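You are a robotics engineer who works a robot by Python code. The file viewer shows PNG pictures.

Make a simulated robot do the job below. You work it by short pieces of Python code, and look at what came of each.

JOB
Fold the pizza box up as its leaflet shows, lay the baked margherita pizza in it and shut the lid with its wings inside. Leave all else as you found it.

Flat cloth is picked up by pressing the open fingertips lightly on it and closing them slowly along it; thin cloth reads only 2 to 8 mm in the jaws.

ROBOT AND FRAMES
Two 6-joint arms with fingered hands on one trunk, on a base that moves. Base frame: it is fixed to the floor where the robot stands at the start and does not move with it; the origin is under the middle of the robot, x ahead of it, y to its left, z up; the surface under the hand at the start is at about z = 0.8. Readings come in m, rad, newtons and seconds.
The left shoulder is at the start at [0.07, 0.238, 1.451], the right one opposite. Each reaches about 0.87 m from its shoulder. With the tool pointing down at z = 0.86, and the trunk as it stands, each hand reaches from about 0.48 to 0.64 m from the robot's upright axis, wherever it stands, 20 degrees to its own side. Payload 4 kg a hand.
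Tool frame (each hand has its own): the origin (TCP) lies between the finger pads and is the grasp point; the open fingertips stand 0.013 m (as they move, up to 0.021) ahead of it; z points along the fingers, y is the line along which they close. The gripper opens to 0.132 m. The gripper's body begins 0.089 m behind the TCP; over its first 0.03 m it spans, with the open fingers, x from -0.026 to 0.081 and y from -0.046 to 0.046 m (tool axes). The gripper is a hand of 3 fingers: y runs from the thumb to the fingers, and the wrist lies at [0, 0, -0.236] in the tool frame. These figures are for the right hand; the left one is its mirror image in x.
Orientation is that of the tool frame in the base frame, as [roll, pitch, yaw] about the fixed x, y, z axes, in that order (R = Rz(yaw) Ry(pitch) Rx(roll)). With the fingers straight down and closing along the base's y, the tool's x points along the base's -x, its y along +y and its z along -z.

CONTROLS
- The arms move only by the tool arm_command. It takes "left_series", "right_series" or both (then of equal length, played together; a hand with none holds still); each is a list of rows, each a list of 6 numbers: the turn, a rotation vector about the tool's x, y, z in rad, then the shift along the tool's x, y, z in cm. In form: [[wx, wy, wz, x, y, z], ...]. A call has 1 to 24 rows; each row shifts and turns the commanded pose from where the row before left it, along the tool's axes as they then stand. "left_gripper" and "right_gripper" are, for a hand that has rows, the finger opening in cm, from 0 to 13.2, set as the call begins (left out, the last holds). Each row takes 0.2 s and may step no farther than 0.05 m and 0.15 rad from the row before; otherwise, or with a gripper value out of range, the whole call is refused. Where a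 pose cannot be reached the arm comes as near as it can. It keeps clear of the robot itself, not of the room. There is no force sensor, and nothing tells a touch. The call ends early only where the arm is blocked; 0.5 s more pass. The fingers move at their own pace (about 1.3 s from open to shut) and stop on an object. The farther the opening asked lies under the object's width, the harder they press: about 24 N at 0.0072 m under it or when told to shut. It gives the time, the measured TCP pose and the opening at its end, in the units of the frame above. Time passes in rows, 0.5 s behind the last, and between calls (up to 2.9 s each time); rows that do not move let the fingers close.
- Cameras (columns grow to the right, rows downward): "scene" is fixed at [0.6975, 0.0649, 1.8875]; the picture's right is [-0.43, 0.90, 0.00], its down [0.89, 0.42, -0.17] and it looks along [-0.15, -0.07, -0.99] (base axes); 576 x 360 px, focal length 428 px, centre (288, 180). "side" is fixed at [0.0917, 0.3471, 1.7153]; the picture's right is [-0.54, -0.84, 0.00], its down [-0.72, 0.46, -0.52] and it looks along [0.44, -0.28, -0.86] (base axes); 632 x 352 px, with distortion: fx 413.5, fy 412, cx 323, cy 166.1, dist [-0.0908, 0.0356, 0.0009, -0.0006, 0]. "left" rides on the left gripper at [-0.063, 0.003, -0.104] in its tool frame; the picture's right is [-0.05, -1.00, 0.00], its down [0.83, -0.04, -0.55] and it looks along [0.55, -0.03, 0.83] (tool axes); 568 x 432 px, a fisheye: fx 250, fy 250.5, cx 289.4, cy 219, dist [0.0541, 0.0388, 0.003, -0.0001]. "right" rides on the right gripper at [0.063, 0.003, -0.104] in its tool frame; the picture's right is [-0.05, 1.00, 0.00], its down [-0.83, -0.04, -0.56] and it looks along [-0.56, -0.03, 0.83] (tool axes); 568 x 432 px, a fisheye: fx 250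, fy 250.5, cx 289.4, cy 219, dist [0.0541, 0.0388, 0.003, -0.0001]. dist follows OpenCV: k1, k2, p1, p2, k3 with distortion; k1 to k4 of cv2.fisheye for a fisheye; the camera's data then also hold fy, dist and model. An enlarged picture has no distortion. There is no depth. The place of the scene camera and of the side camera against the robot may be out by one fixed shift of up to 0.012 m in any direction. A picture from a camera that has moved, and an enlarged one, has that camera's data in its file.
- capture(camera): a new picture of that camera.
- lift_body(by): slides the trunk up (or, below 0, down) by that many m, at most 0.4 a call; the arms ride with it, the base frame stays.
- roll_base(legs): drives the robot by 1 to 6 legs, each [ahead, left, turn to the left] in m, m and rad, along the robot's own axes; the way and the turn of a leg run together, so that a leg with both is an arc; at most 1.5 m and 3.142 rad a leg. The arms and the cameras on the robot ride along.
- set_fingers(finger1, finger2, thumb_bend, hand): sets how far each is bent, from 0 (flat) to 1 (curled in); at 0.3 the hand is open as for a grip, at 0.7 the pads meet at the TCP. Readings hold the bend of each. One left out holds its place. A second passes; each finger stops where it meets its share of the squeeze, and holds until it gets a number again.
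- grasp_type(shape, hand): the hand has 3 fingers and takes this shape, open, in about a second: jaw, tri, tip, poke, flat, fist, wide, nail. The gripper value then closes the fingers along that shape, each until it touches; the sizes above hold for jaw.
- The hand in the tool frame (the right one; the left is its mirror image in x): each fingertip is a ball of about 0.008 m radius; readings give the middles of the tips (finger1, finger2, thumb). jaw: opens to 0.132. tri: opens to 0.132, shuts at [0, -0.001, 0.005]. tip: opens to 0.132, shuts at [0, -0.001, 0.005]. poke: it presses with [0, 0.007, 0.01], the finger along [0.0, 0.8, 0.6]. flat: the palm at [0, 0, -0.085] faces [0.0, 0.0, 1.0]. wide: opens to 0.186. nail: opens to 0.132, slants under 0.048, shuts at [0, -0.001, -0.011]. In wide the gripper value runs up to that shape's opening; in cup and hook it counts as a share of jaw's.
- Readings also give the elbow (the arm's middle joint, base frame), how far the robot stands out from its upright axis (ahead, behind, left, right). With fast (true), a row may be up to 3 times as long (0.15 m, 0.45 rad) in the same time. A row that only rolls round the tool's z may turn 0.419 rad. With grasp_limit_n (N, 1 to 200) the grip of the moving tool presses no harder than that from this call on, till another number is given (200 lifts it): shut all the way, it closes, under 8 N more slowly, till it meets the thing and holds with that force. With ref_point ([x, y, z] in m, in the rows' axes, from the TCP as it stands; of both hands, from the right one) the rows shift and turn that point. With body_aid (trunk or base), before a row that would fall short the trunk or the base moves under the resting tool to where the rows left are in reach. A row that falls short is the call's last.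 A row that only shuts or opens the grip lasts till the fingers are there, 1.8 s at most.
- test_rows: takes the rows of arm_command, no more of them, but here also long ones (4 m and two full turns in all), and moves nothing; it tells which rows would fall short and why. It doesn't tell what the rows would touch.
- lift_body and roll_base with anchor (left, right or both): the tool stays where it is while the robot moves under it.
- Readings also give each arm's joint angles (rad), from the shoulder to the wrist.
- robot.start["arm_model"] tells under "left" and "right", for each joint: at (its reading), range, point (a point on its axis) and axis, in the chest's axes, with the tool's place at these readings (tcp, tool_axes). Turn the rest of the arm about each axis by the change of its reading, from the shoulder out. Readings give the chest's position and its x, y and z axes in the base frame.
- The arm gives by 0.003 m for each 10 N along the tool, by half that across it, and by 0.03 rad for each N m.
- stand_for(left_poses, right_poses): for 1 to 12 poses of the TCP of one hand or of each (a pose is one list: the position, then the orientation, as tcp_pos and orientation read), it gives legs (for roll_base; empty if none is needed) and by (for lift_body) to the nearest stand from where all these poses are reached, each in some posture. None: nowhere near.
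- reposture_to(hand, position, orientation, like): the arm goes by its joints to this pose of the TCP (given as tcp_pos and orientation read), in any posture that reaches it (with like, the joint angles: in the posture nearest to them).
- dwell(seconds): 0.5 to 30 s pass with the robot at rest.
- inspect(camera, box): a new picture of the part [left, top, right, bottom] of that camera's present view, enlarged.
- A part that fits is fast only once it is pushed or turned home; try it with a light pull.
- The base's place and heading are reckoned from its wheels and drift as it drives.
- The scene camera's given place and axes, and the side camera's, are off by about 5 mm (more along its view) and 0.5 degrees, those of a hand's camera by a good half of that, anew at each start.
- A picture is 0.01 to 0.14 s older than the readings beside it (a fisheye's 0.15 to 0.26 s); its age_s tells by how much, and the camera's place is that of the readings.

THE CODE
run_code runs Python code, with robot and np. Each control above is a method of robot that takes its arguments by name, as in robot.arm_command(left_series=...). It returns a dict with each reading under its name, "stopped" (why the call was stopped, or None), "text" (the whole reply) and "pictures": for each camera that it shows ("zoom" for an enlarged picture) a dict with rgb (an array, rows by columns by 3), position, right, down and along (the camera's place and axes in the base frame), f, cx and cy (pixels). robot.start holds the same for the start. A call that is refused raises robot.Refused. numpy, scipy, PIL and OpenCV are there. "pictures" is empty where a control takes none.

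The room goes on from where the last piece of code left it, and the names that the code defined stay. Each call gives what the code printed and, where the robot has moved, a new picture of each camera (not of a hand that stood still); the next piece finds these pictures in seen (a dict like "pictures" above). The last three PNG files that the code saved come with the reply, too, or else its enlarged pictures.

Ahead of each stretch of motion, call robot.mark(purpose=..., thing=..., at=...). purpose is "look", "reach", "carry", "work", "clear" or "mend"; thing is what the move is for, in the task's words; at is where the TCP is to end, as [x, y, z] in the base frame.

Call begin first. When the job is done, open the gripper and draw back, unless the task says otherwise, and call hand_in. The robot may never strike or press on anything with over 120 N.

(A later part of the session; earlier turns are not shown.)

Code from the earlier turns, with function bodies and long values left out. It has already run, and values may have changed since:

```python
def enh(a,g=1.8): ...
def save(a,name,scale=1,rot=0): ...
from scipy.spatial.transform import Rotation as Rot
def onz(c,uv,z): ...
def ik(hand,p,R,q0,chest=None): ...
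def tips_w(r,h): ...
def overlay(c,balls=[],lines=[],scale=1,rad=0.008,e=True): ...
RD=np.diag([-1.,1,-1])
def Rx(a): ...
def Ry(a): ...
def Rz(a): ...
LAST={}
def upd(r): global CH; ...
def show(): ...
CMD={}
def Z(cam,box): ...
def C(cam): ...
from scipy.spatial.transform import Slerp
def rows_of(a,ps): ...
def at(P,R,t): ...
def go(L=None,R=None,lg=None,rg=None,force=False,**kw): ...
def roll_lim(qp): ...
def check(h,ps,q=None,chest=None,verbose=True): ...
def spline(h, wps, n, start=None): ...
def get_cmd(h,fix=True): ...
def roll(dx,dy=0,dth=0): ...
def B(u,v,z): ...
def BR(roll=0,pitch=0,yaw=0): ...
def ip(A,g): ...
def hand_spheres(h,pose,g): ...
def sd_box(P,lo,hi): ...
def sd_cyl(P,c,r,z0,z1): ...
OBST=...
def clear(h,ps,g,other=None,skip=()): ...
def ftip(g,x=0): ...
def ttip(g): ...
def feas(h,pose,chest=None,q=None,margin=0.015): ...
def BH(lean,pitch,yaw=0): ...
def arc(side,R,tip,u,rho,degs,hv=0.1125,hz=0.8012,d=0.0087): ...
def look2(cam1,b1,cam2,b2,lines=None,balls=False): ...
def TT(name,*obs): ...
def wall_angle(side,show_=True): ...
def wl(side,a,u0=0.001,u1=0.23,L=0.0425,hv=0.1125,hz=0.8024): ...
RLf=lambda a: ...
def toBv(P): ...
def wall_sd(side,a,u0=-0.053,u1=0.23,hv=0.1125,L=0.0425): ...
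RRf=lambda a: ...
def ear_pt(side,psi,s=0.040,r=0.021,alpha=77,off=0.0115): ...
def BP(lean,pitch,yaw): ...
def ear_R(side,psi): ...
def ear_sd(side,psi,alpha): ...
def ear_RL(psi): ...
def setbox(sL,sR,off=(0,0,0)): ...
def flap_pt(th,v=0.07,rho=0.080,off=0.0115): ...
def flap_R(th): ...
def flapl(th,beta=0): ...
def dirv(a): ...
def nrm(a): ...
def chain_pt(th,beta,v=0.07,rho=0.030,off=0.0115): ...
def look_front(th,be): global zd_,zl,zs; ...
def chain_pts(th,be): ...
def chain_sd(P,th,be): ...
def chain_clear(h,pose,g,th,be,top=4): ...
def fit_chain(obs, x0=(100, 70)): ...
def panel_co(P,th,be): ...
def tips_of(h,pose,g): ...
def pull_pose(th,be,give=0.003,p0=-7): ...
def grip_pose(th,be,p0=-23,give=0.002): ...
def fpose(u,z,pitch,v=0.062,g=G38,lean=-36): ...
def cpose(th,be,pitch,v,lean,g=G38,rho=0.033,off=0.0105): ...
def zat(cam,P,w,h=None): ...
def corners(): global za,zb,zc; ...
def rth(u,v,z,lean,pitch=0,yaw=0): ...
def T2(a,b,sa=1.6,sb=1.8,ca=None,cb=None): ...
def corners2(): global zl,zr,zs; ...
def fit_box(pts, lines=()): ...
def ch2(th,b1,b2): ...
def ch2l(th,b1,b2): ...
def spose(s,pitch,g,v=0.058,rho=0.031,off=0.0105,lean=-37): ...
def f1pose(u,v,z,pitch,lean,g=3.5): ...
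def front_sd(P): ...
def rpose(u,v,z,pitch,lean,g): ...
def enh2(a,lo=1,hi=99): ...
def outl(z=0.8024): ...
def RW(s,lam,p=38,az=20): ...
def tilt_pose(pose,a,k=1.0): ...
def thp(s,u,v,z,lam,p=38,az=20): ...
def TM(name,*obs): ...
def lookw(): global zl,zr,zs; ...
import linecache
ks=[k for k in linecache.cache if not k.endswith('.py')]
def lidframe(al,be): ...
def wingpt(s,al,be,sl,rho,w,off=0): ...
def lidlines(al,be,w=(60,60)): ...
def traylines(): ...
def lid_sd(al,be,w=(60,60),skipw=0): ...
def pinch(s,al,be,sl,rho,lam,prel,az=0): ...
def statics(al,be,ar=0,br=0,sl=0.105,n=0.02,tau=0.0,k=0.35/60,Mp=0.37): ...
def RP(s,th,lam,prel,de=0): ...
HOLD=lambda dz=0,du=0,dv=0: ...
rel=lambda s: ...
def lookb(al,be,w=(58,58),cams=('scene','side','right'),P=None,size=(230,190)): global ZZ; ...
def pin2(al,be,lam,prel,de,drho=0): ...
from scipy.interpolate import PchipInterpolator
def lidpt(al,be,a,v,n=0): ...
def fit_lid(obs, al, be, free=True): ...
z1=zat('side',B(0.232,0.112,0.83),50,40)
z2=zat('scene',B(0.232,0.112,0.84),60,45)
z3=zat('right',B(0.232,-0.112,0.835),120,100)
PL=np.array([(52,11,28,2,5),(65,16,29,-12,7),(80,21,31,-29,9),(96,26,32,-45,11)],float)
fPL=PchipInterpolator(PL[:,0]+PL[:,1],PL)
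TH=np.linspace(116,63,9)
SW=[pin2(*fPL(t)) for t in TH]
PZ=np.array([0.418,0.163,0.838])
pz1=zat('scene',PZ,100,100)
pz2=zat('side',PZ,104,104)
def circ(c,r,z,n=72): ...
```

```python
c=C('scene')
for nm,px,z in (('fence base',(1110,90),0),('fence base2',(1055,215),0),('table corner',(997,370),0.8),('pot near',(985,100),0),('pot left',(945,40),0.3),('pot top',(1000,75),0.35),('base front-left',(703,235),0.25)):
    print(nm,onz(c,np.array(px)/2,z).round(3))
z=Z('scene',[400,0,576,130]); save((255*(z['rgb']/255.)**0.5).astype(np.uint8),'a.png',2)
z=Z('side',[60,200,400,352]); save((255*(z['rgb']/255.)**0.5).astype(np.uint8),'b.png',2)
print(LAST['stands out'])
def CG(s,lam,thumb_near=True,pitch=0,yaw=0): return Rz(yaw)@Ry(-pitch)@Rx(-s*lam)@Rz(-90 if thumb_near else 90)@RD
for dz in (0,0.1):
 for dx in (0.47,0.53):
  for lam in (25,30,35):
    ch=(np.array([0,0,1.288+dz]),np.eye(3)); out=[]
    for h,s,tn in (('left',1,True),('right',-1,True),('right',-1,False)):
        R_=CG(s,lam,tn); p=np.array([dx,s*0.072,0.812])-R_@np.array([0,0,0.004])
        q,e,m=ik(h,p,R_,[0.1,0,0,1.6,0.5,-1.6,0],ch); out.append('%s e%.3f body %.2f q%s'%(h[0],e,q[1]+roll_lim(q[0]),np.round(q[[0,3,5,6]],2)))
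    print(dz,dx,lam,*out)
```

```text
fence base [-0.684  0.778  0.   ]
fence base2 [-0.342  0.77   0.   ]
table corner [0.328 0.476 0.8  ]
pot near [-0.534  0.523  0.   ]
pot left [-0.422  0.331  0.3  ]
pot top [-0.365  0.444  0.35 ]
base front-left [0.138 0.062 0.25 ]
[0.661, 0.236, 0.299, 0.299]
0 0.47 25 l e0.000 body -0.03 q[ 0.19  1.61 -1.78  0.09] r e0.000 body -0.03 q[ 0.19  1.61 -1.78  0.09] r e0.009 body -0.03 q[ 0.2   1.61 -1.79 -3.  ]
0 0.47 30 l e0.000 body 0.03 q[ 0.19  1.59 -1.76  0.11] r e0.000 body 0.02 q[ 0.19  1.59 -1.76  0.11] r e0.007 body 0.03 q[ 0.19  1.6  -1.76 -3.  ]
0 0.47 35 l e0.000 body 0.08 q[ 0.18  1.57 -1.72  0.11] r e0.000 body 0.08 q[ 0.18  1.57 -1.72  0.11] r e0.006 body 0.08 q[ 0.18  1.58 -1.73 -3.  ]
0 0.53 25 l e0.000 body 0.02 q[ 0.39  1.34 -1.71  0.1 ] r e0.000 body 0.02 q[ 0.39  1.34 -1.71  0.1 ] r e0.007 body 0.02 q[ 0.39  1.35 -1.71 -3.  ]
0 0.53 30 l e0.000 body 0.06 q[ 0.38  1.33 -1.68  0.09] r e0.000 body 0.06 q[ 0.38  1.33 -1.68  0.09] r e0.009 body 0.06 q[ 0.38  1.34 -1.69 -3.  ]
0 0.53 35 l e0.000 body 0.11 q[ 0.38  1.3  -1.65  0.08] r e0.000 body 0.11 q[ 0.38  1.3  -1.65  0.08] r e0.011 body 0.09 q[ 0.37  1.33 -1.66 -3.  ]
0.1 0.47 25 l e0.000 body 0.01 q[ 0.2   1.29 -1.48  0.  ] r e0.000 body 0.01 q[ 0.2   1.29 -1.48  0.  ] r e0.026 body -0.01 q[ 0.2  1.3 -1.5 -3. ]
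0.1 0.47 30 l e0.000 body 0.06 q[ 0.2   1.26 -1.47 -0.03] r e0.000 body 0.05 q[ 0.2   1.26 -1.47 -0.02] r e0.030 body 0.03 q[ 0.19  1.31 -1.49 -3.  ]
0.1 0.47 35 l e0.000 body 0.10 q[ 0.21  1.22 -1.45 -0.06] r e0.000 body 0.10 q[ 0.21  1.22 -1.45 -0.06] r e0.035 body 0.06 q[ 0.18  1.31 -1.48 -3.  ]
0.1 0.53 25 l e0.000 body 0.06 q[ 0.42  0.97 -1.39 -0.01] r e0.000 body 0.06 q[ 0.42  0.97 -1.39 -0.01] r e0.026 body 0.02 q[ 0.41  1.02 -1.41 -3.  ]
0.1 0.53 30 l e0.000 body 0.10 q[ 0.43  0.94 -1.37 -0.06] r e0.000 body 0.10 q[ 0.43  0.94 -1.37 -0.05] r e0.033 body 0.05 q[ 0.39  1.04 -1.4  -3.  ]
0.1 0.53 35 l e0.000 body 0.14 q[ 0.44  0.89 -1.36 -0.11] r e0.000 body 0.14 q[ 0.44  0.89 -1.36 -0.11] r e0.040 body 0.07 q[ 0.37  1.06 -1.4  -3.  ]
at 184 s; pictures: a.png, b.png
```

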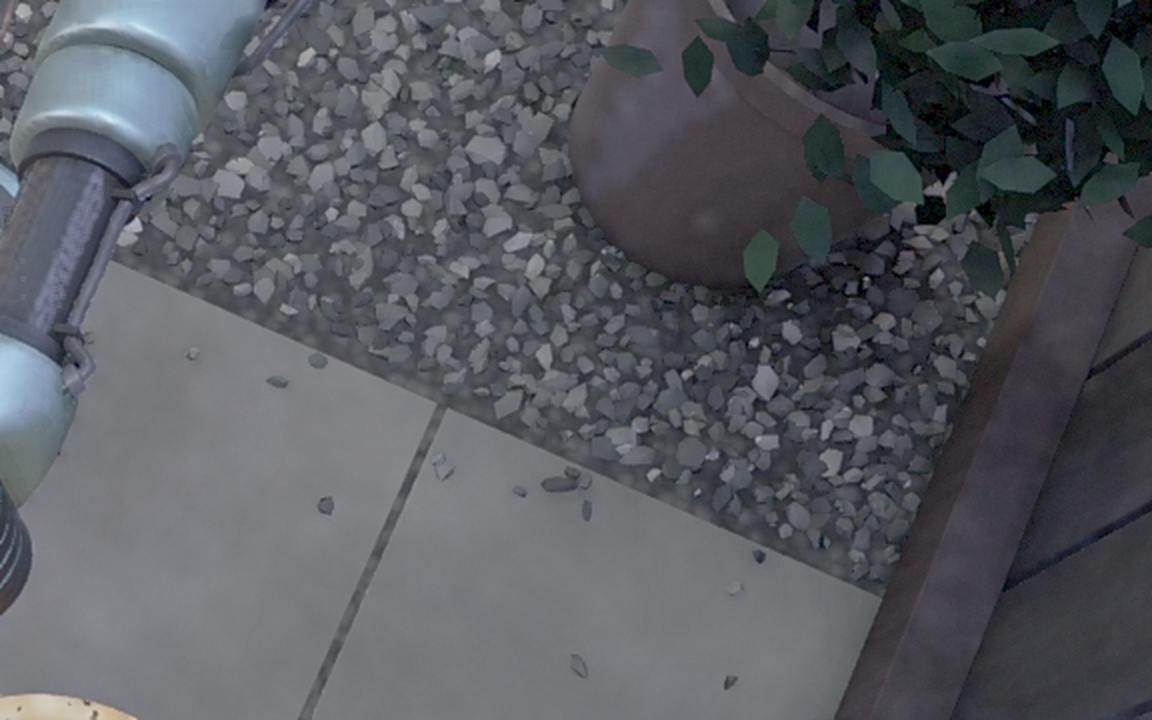

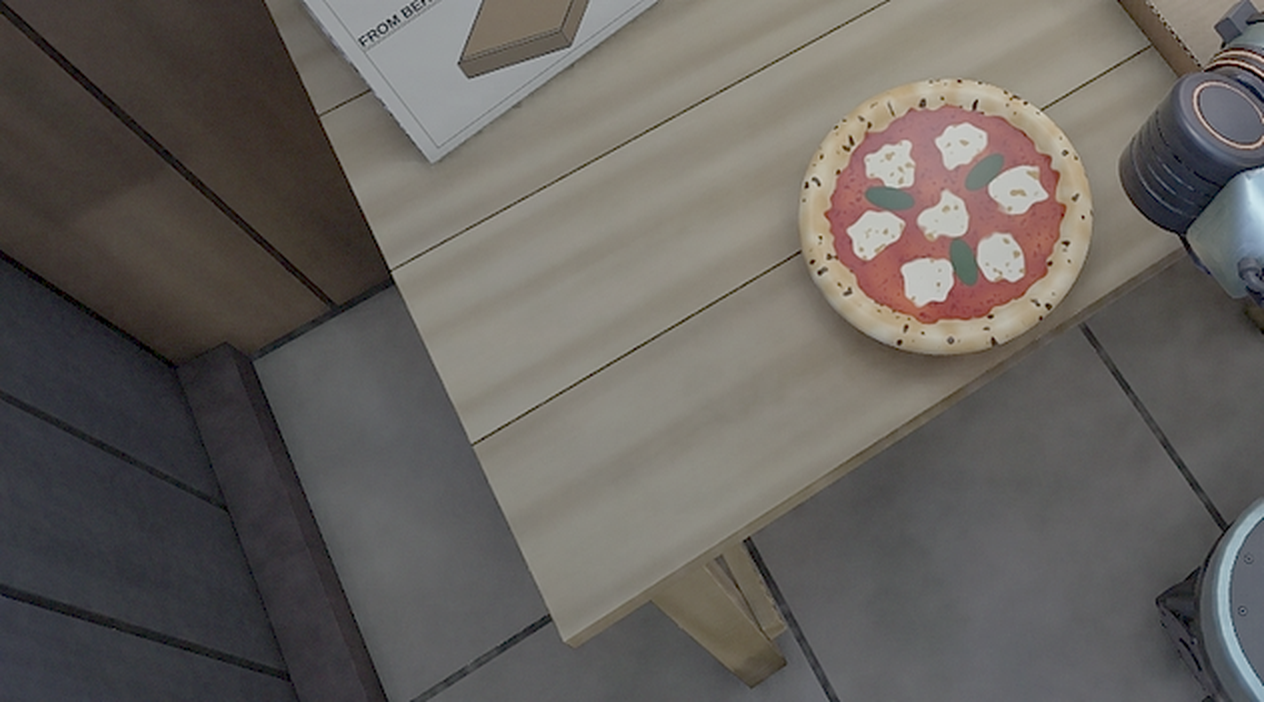

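```python
def chest_at(x,y,hd,z=1.288): return (np.array([x,y,z]),Rz(hd))
MCP=np.array([0.03,-0.09])
def wide_chain(g):
    J=np.array([[0.0735,0.005],[0.0696,-0.0172],[0.0582,-0.0493]])-MCP; L=np.linalg.norm(J[0]); a0=np.arctan2(*J[0])
    ph=np.arcsin((g/200+0.0078-0.03)/L)-a0; c,s=np.cos(ph),np.sin(ph)
    return MCP+J@np.array([[c,-s],[s,c]])
print(wide_chain(18.6),wide_chain(15.5))
def PG(s,c,hd,v0,z,lam,du=0,tz=-0.002): # c: pizza centre xy, ball centres at height z
    return at(np.r_[c[:2],z]+Rz(hd)@np.array([du,s*v0,0]),CG(s,lam,True,0,hd),[0,0,tz])
bx,by=-0.105,-0.148; hd=np.degrees(np.arctan2(0.163-by,0.418-bx)); print(hd)
for lam in (20,23,26,30):
    o=[]
    for nm,c,h_,z in (('pick',(0.418,0.163),hd,0.836),('place',(0.4625,-0.148),0,0.814),('carry',(0.4625,-0.148),0,0.88)):
        q,e,m=ik('left',*PG(1,np.array(c),h_,0.058,z,lam),[0.4,0,0,1.3,0.5,-1.6,0],chest_at(bx,by,h_)); o.append('%s e%.3f body %.2f el %.2f q6 %.2f'%(nm,e,q[1]+roll_lim(q[0]),q[3],q[5]))
    print(lam,*o)
for lam in (30,34,38):
  for v0 in (0.07,0.085):
    print(lam,v0,[ (lambda q:round(q[1]+roll_lim(q[0]),2))(feas(h,PG(s,np.array([0.50,-0.153]),0,v0,0.91,lam),q=[0.4,0,0,1.3,0.5,-1.6,0])[1]) for h,s in(('left',1),('right',-1))],feas('left',PG(1,np.array([0.50,-0.153]),0,v0,0.91,lam),q=[0.4,0,0,1.3,0.5,-1.6,0])[1].round(2))
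```

```text
[[ 0.1008 -0.0132]
 [ 0.0902 -0.0331]
 [ 0.0694 -0.06  ]] [[ 0.0853 -0.0013]
 [ 0.0786 -0.0229]
 [ 0.0632 -0.0532]]
30.737675148164715
20 pick e0.000 body 0.08 el 0.90 q6 -1.58 place e0.000 body 0.01 el 1.12 q6 -1.63 carry e0.000 body -0.01 el 1.29 q6 -1.81
23 pick e0.000 body 0.10 el 0.90 q6 -1.57 place e0.000 body 0.03 el 1.12 q6 -1.62 carry e0.000 body 0.02 el 1.29 q6 -1.80
26 pick e0.000 body 0.12 el 0.90 q6 -1.56 place e0.000 body 0.06 el 1.11 q6 -1.61 carry e0.000 body 0.04 el 1.29 q6 -1.79
30 pick e0.000 body 0.15 el 0.88 q6 -1.55 place e0.000 body 0.09 el 1.10 q6 -1.59 carry e0.000 body 0.08 el 1.28 q6 -1.77
30 0.07 [np.float64(0.02), np.float64(0.02)] [ 0.38 -0.15  0.    1.63  0.41 -1.95  0.22]
30 0.085 [np.float64(0.06), np.float64(0.06)] [ 0.38 -0.11  0.    1.64  0.46 -1.96  0.23]
34 0.07 [np.float64(0.06), np.float64(0.06)] [ 0.37 -0.11  0.    1.62  0.53 -1.92  0.24]
34 0.085 [np.float64(0.1), np.float64(0.1)] [ 0.37 -0.07  0.    1.62  0.57 -1.92  0.24]
38 0.07 [np.float64(0.09), np.float64(0.09)] [ 0.36 -0.07  0.    1.61  0.63 -1.88  0.25]
38 0.085 [np.float64(0.14), np.float64(0.14)] [ 0.36 -0.03  0.    1.61  0.68 -1.89  0.25]
at 184 s; pictures: none, as the robot has not moved
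```

```python
def PG(s,c,hd,v0,z,lam,du=0,tz=-0.002,pitch=0): return at(np.r_[c[:2],z]+Rz(hd)@np.array([du,s*v0,0]),CG(s,lam,True,pitch,hd),[0,0,tz])
cpre=np.array([0.505,-0.153])
preL=PG(1,cpre,0,0.088,0.905,33,pitch=6); preR=PG(-1,cpre,0,0.088,0.905,33,pitch=6)
pR,RR=CMD['right']; pL,RL=CMD['left']
def sl(Ra,Rb,t): return Slerp([0,1],Rot.from_matrix([Ra,Rb]))(t).as_matrix()
w1=(pR-0.035*RR[:,2],RR)
Rp=[CMD['right']]*2+spline('right',[w1,(np.array([0.555,-0.262,0.935]),sl(RR,preR[1],0.4)),preR],21)
Lp=[CMD['left']]*3+spline('left',[HOLD(0.012),(pL+[0.02,0.025,0.062],sl(RL,preL[1],0.2)),(np.array([0.475,-0.085,0.912]),sl(RL,preL[1],0.65)),preL],20)
check('left',Lp);check('right',Rp)
for ab in ((52,11),(38,5)):
    OBST['lid']=lid_sd(*ab); clear('left',Lp[4:],6.2,(Rp[4:],5)); clear('right',Rp[4:],5)
for h,P_ in (('left',Lp),('right',Rp)): print(max(np.linalg.norm(r[3:]) for r in rows_of(CMD[h],P_)),max(np.linalg.norm(r[:3]) for r in rows_of(CMD[h],P_)))
```

```text
left n 23 jmargin 0.15 body 0.015 elbow 1.68 err 0.0000 jump 0.14 bad [] q [ 0.32 -0.07  0.    1.68  0.53 -1.85  0.18]
right n 23 jmargin 0.15 body -0.039 elbow 1.62 err 0.0000 jump 0.16 bad [10, 11, 12, 13, 14, 15, 16, 17] q [ 0.32 -0.07  0.    1.69  0.53 -1.85  0.18]
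left clear: {'table': '29mm@0 th_1', 'wallL': '16mm@1 th_2', 'flap': '38mm@0 th_2', 'lid': '41mm@18 f2_1'}
right clear: {'wallR': '55mm@17 th_0', 'lid': '32mm@0 th_0'}
left clear: {'table': '29mm@0 th_1', 'wallL': '16mm@1 th_2', 'flap': '38mm@0 th_2'}
right clear: {'wallR': '55mm@17 th_0'}
2.534068945416158 0.09169203254089382
3.392085272021639 0.11291006798779372
at 184 s; pictures: none, as the robot has not moved
```

```python
Rp=[CMD['right']]*2+spline('right',[w1,(np.array([0.56,-0.282,0.935]),sl(RR,preR[1],0.35)),(np.array([0.525,-0.272,0.92]),sl(RR,preR[1],0.7)),preR],21)
_,a=check('right',Rp); OBST['lid']=lid_sd(52,11); clear('right',Rp[4:],5,(Lp[4:],6.2))
if a:
    robot.mark(purpose='reach',thing='baked margherita pizza (letting go of the box on the way)',at=preR[0].tolist())
    go(L=Lp,R=Rp,rg=6.2,grasp_limit_n=200); show(); lookb(42,5,(58,58),P=B(0.27,0,0.88),size=(280,230),cams=('scene','side'))
```

```text
right n 23 jmargin 0.15 body 0.055 elbow 1.62 err 0.0000 jump 0.16 bad [] q [ 0.32 -0.07  0.    1.69  0.53 -1.85  0.18]
right clear: {'wallR': '55mm@17 th_0', 'lid': '36mm@0 th_0'}
left [ 0.5053 -0.0669  0.9031] gap 0.0624 nail  err(mm) [ 0.1 -0.8 -0.2] rot 0.002 
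   q [0.307, -0.075, 0.0, 1.712, 0.529, -1.861, 0.178] 
   tips [[0.5432, -0.0761, 0.9148], [0.5449, -0.0559, 0.9014], [0.465, -0.0655, 0.9003]] 
   tool [[-0.0118, 0.0389, -0.0014], [0.0125, 0.0392, -0.0011], [0.0003, -0.0404, -0.002]]
right [ 0.5055 -0.2398  0.9032] gap 0.0617 nail  err(mm) [ 0.3  0.1 -0.1] rot 0.007 
   q [0.305, -0.075, 0.0, 1.716, 0.522, -1.864, 0.183] 
   tips [[0.5437, -0.23, 0.9146], [0.5451, -0.2509, 0.9024], [0.466, -0.2416, 0.9022]] 
   tool [[0.0122, 0.0392, -0.0009], [-0.012, 0.0393, -0.0018], [0.0002, -0.0394, -0.0037]]
chest [-0.0062, -0.1546, 1.2877] base [-0.0095, -0.1527, 0.001] t 190.8
left [[0.2017, 0.0725, 0.1148], [0.2034, 0.0927, 0.1014], [0.1235, 0.0829, 0.1003]]
right [[0.2024, -0.0815, 0.1146], [0.2039, -0.1023, 0.1024], [0.1247, -0.0932, 0.1022]]
at 191 s; pictures: scene, right, left, side, a.png, b.png
```

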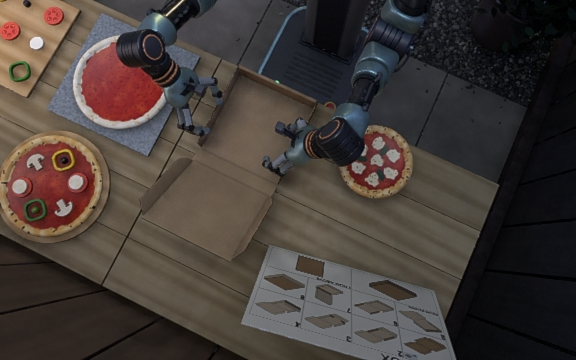

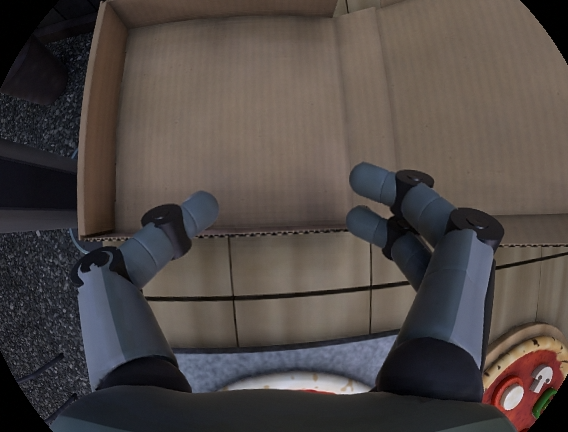

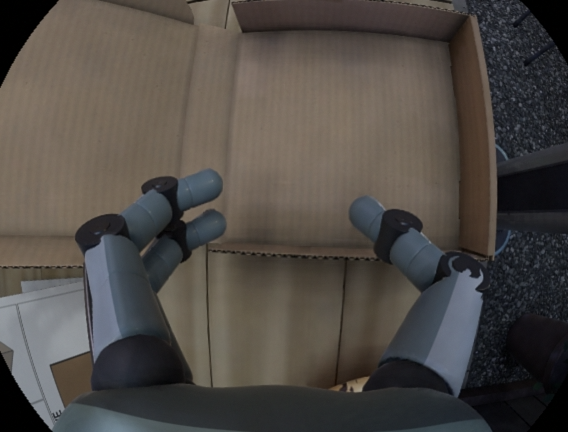

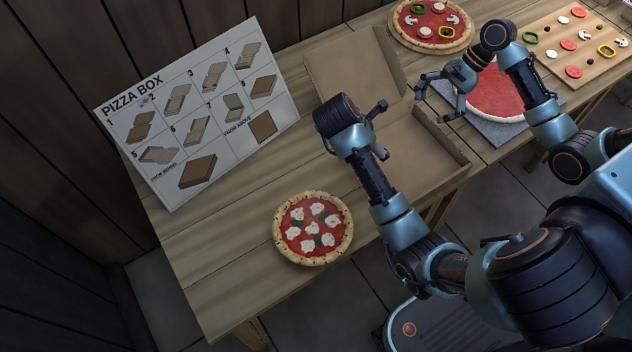

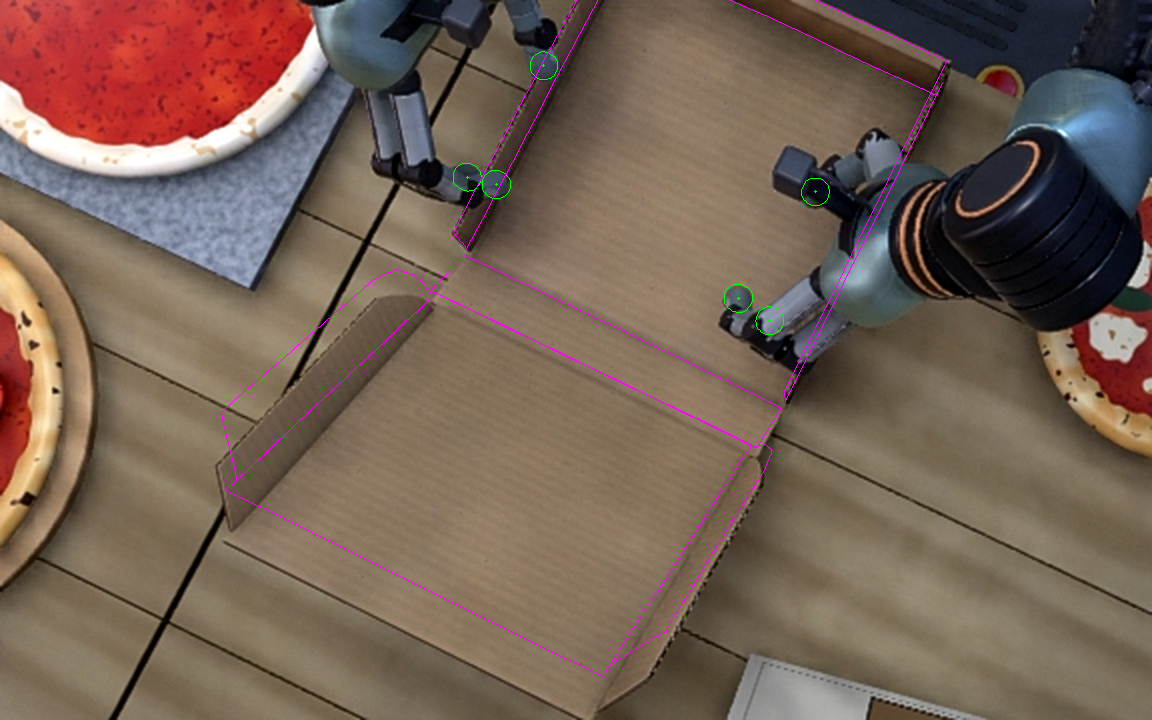

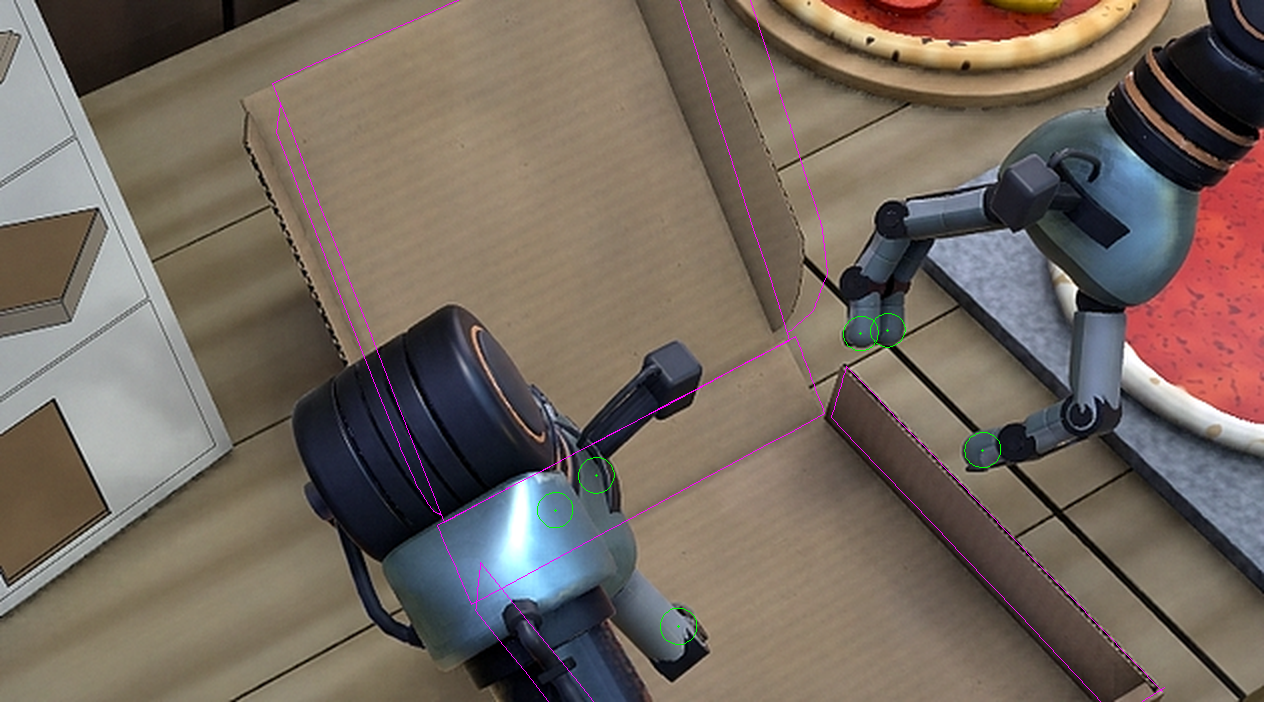

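```python
S,D_=ZZ['scene'],ZZ['side']
obs=[(S,(225,543),2,lambda a,b:lidpt(a,b,0.224,-0.108)),(D_,(241,101),2,lambda a,b:lidpt(a,b,0.224,0.108)),(D_,(775,332),2,lambda a,b:lidpt(a,b,0.004,-0.108)),(S,(433,305),2,lambda a,b:lidpt(a,b,0.004,-0.108)),
     (S,(755,457),2,lambda a,b:lidpt(a,b,0.004,0.108)),(D_,(847,366),2,lambda a,b:B(0.229,-0.1125,0.8437)),(S,(453,234),2,lambda a,b:B(0.229,-0.1125,0.8437)),(D_,(1158,690),2,lambda a,b:B(0,-0.1125,0.8437)),(S,(946,62),2,lambda a,b:B(0,0.1125,0.8437))]
al,be=fit_lid(obs,30,5)
Lc,Rc=C('left'),C('right')
save(overlay(Lc,lines=traylines()+lidlines(al,be,(58,58)),scale=1.8),'a.png');save(overlay(Rc,lines=traylines()+lidlines(al,be,(58,58)),scale=1.8),'b.png')
```

```text
al be [35.   3.7] BOX [ 0.3416 -0.1483] 0.39 res [ 0.2  0.1 -0.3 -0.8  1.   1.3  0.7  0.6 -2.8 -1.  -2.1  0.1  1.   0.7  1.  -0.1  0.4 -0.5]
at 191 s; pictures: a.png, b.png
```

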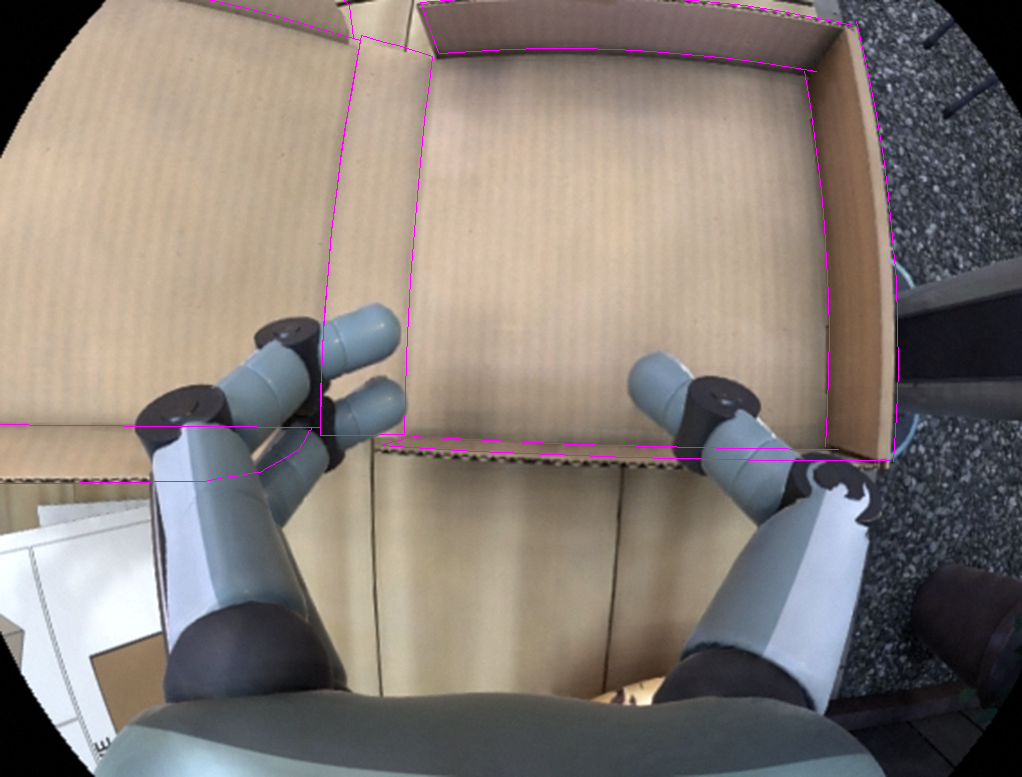

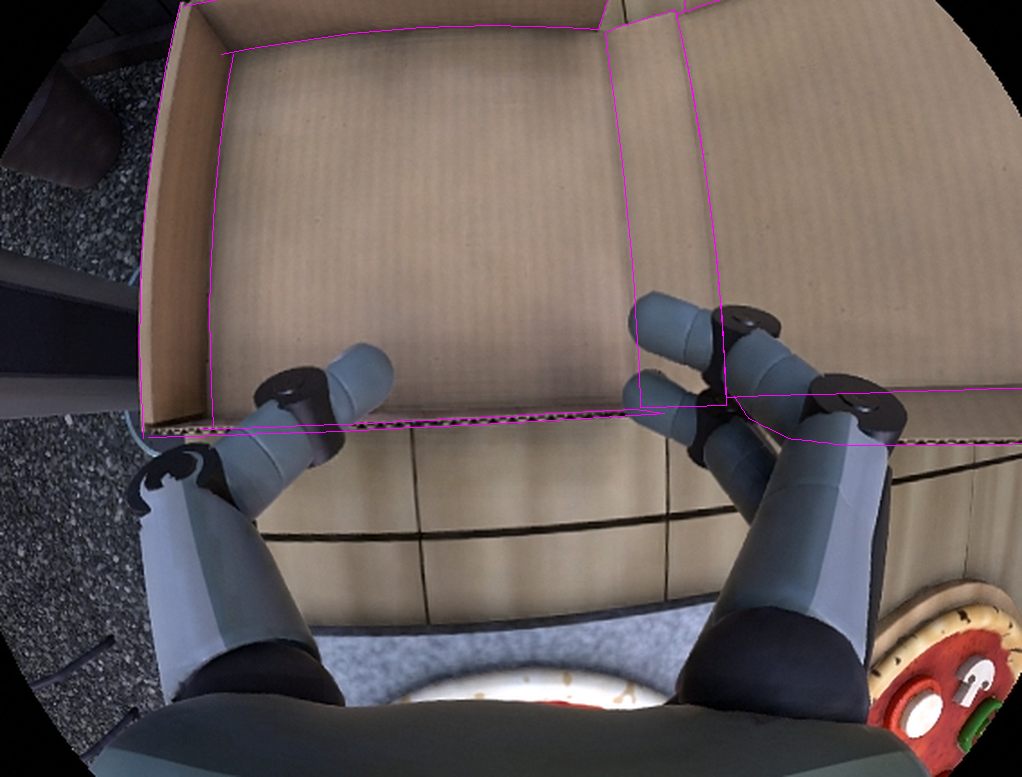

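```python
robot.mark(purpose='reach',thing='baked margherita pizza',at=[0.385,0.22,0.84])
roll(-0.092,0.030,0.536)
for h in ('left','right'): upd(robot.grasp_type(shape='wide',hand=h))
show(); print(LAST['left_bend'],LAST['chest axes'])
for h in ('left','right'): get_cmd(h,fix=False)
T=list(tips_w(LAST,'left'))+list(tips_w(LAST,'right'))
Lc,Rc=C('left'),C('right'); S=zat('scene',np.array([0.36,0.12,0.88]),170)
save(overlay(Lc,balls=T[:3],lines=[circ(PZ,0.094,0.838)],scale=1.8),'a.png');save(overlay(Rc,balls=T[3:],lines=[circ(PZ,0.094,0.838)],scale=1.8),'b.png');save(overlay(S,balls=T,lines=[circ(PZ,0.094,0.838)],scale=2),'c.png')
```

```text
left robot cmd - mine (mm) [-1.  -0.2  0.3] rot [-0.0002 -0.0046  0.0016]
right robot cmd - mine (mm) [-1.8  0.3 -0.1] rot [ 0.0006 -0.0017 -0.    ]
left [0.2912 0.1892 0.9035] gap 0.1857 wide  err(mm) [-0.8  1.4 -0.5] rot 0.005 
   q [0.307, -0.075, 0.0, 1.712, 0.529, -1.862, 0.178] 
   tips [[0.3786, 0.2366, 0.9323], [0.3701, 0.256, 0.9187], [0.1988, 0.1451, 0.9068]] 
   tool [[-0.013, 0.1018, -0.0134], [0.0121, 0.1029, -0.0133], [0.0, -0.1011, -0.0165]]
right [0.3801 0.0389 0.9042] gap 0.1828 wide  err(mm) [-1.  -0.2  1.2] rot 0.002 
   q [0.307, -0.073, 0.0, 1.712, 0.525, -1.862, 0.183] 
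   tips [[0.4613, 0.0915, 0.9301], [0.4717, 0.0757, 0.9164], [0.2975, -0.017, 0.9042]] 
   tool [[0.0116, 0.0988, -0.0114], [-0.0117, 0.0982, -0.0101], [0.0007, -0.0991, -0.0117]]
chest [-0.1034, -0.1495, 1.2891] base [-0.1056, -0.1506, 0.534] t 194.7
[0.02, 0.01, 0.0] [[0.858, 0.5137, -0.0025], [-0.5137, 0.858, 0.0], [0.0022, 0.0013, 1.0]]
left robot cmd - mine (mm) [-0.1  0.4 -0.5] rot [ 0.  0. -0.]
right robot cmd - mine (mm) [ 0.5 -0.1  0.4] rot [ 0.0001  0.0001 -0.0001]
at 195 s; pictures: scene, right, left, side, a.png, b.png, c.png
```

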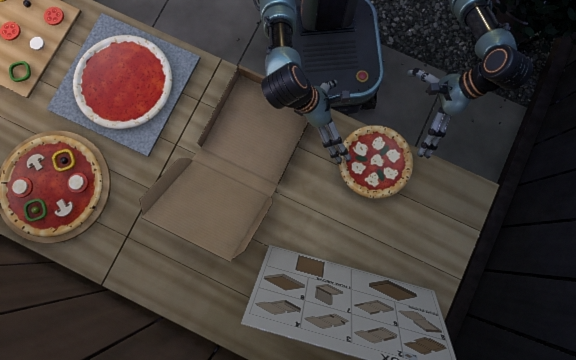

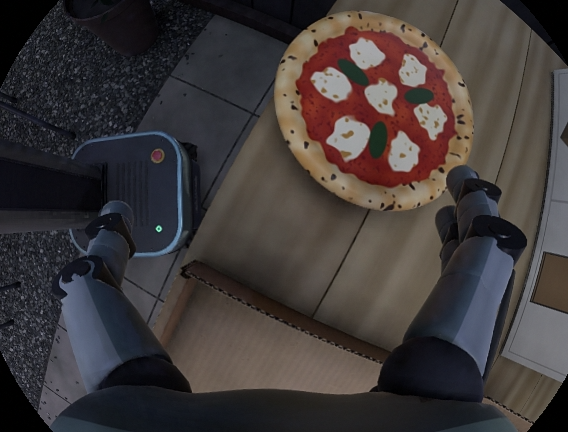

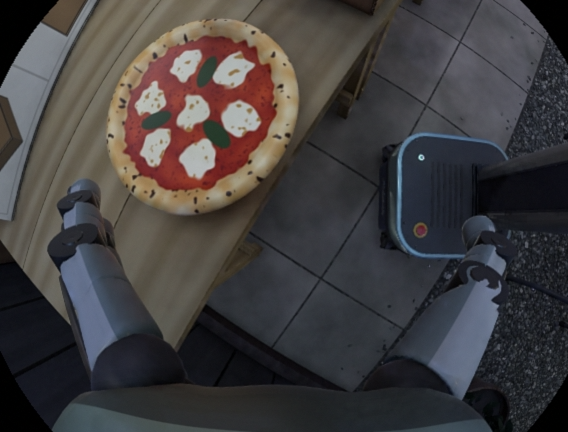

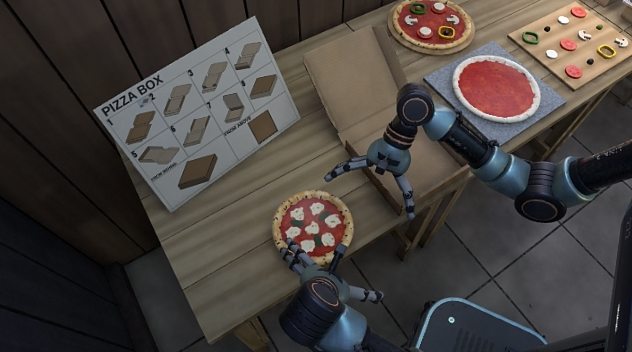

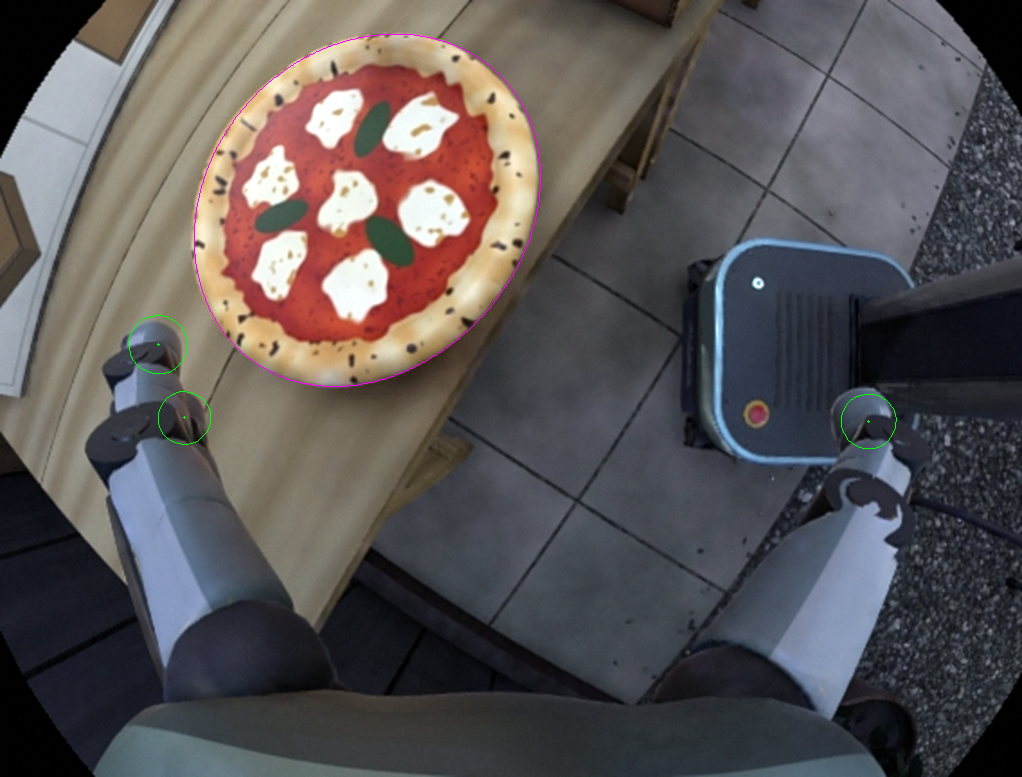

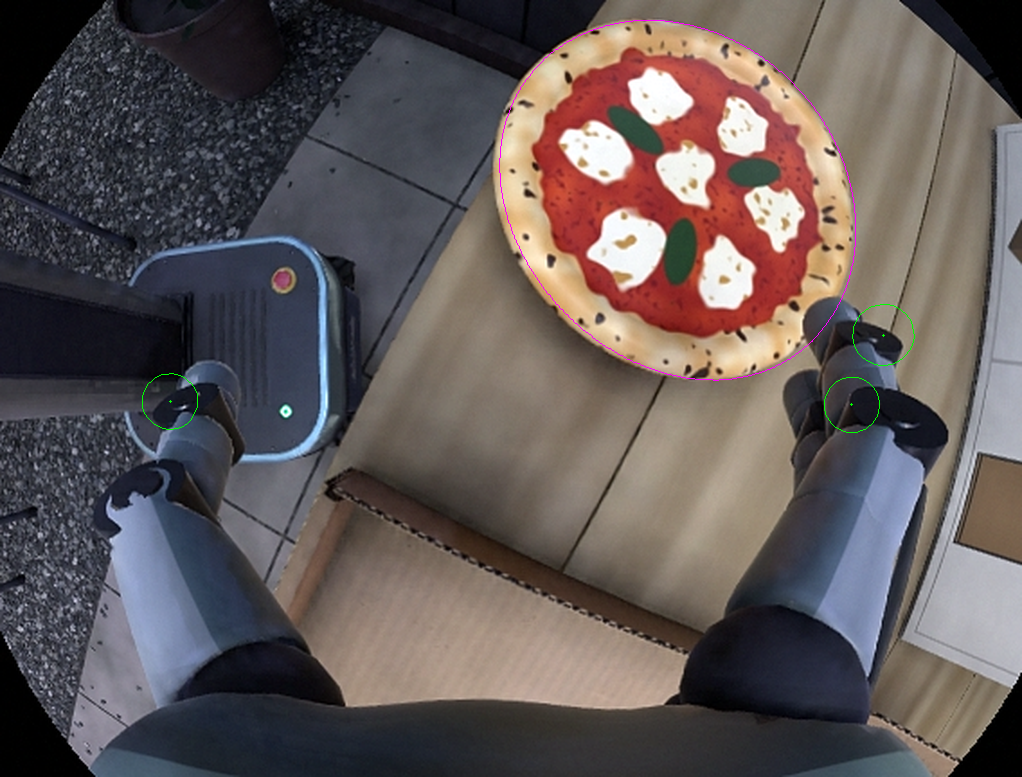

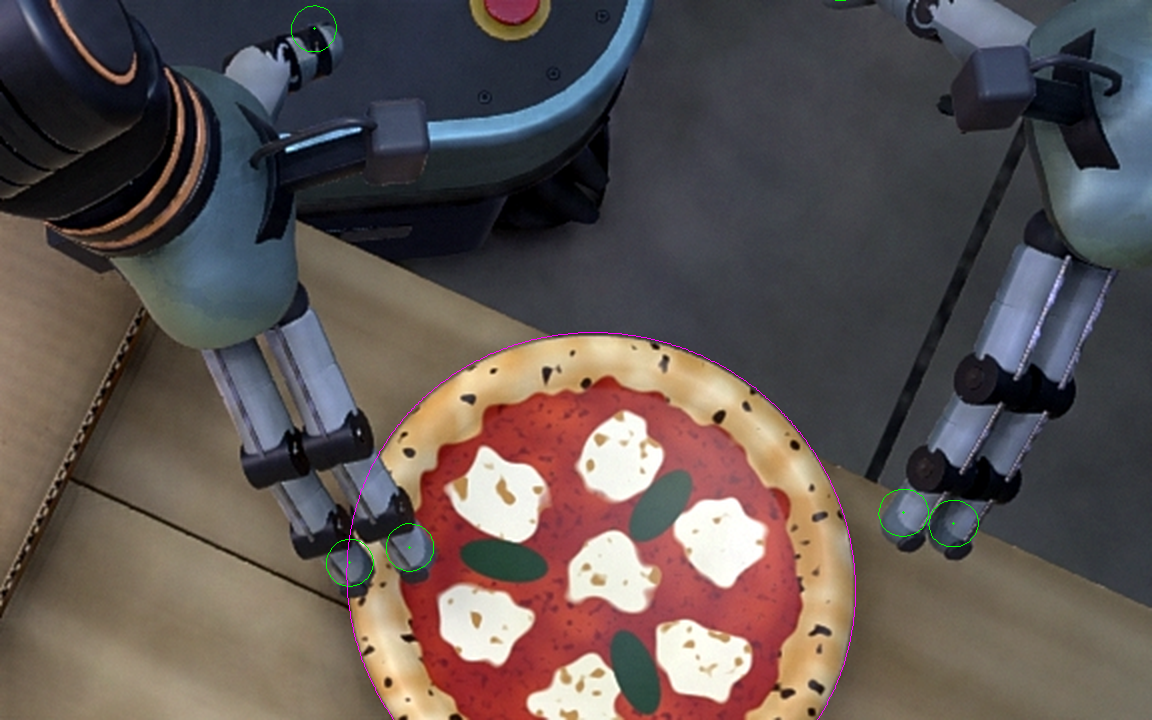

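```python
PZ=np.array([0.4175,0.1628,0.838]); hd=np.degrees(np.arctan2(PZ[1]+0.1495,PZ[0]+0.1045)); print(hd)
GP=lambda s,v0=0.058,dz=0,du=0.003,lam=25,pitch=-0.7,c=None,h_=None: PG(s,PZ if c is None else c,hd if h_ is None else h_,v0,0.8355+dz,lam,du,-0.003,pitch)
PP={}
for h,s in (('left',1),('right',-1)):
    PP[h]=spline(h,[GP(s,0.072,0.045,-0.008,27,1),GP(s,0.066,0.018),GP(s,0.061,0.003)],8); PP[h]+=[GP(s)]; check(h,PP[h])
def wtips(h,pose,g):
    t=wide_chain(g)[0]; m=1 if h=='right' else -1
    return np.array([pose[0]+pose[1]@np.array(x) for x in ([m*0.012,t[0],t[1]],[-m*0.012,t[0],t[1]],[0,-t[0],t[1]-0.0015])])
for p in PP['left']:
    T=wtips('left',p,17.6); print(np.round([np.hypot(np.linalg.norm(T[:,:2]-PZ[:2],axis=1)-0.085,T[:,2]-0.838)-0.0175],4),T[:,2].round(3))
robot.mark(purpose='reach',thing='baked margherita pizza',at=PP['left'][-1][0].tolist())
go(L=PP['left'],R=PP['right'],lg=17.6,rg=17.6); show()
def lookp(c=None,z=0.838):
    global Lc,Rc,S
    c=PZ if c is None else c
    T=list(tips_w(LAST,'left'))+list(tips_w(LAST,'right'))
    Lc,Rc=C('left'),C('right'); S=zat('scene',np.r_[c[:2],z],170)
    save(overlay(Lc,balls=T,lines=[circ(c,0.094,z)],scale=1.8),'a.png');save(overlay(Rc,balls=T,lines=[circ(c,0.094,z)],scale=1.8),'b.png');save(overlay(S,balls=T,lines=[circ(c,0.094,z)],scale=2),'c.png')
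    T=np.array(T); print('radial',np.linalg.norm(T[:,:2]-c[:2],axis=1).round(4),'z',T[:,2].round(4))
lookp()
```

```text
30.891064640711733
left n 9 jmargin 0.17 body 0.092 elbow 0.85 err 0.0000 jump 0.13 bad [] q [ 0.73 -0.15  0.    0.85  0.33 -1.55  0.1 ]
right n 9 jmargin 0.17 body 0.087 elbow 0.85 err 0.0000 jump 0.13 bad [] q [ 0.73 -0.15  0.    0.85  0.32 -1.55  0.1 ]
[[0.0699 0.0588 0.1066]] [0.925 0.913 0.903]
[[0.0649 0.0553 0.0904]] [0.92  0.908 0.901]
[[0.0586 0.0513 0.0759]] [0.914 0.902 0.898]
[[0.0518 0.0468 0.0627]] [0.905 0.894 0.893]
[[0.0447 0.042  0.0507]] [0.896 0.885 0.888]
[[0.0349 0.035  0.0376]] [0.883 0.873 0.878]
[[0.0218 0.0271 0.022 ]] [0.864 0.854 0.862]
[[0.0112 0.0211 0.0114]] [0.848 0.838 0.846]
[[0.009  0.0195 0.0091]] [0.845 0.835 0.843]
left [0.3902 0.2142 0.8326] gap 0.176 wide  err(mm) [-0.7  1.2 -0.2] rot 0.008 
   q [0.7, -0.148, 0.0, 0.909, 0.326, -1.58, 0.101] 
   tips [[0.4761, 0.2564, 0.8438], [0.4642, 0.2747, 0.8327], [0.3043, 0.1689, 0.844]] 
   tool [[-0.0122, 0.0952, -0.0079], [0.0123, 0.0945, -0.0073], [0.0001, -0.0971, -0.0113]]
right [0.4495 0.1159 0.8333] gap 0.1739 wide  err(mm) [0.3 0.3 0.5] rot 0.003 
   q [0.705, -0.152, 0.0, 0.902, 0.318, -1.576, 0.108] 
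   tips [[0.5285, 0.1715, 0.8454], [0.5392, 0.1529, 0.8351], [0.3688, 0.0623, 0.8445]] 
   tool [[0.0121, 0.0962, -0.0089], [-0.0117, 0.096, -0.0086], [0.0, -0.0969, -0.0111]]
chest [-0.1025, -0.1483, 1.2879] base [-0.1056, -0.1506, 0.534] t 197.7
radial [0.1104 0.1213 0.1133 0.1113 0.1221 0.1117] z [0.8438 0.8327 0.844  0.8454 0.8351 0.8445]
at 198 s; pictures: scene, right, left, side, a.png, b.png, c.png
```

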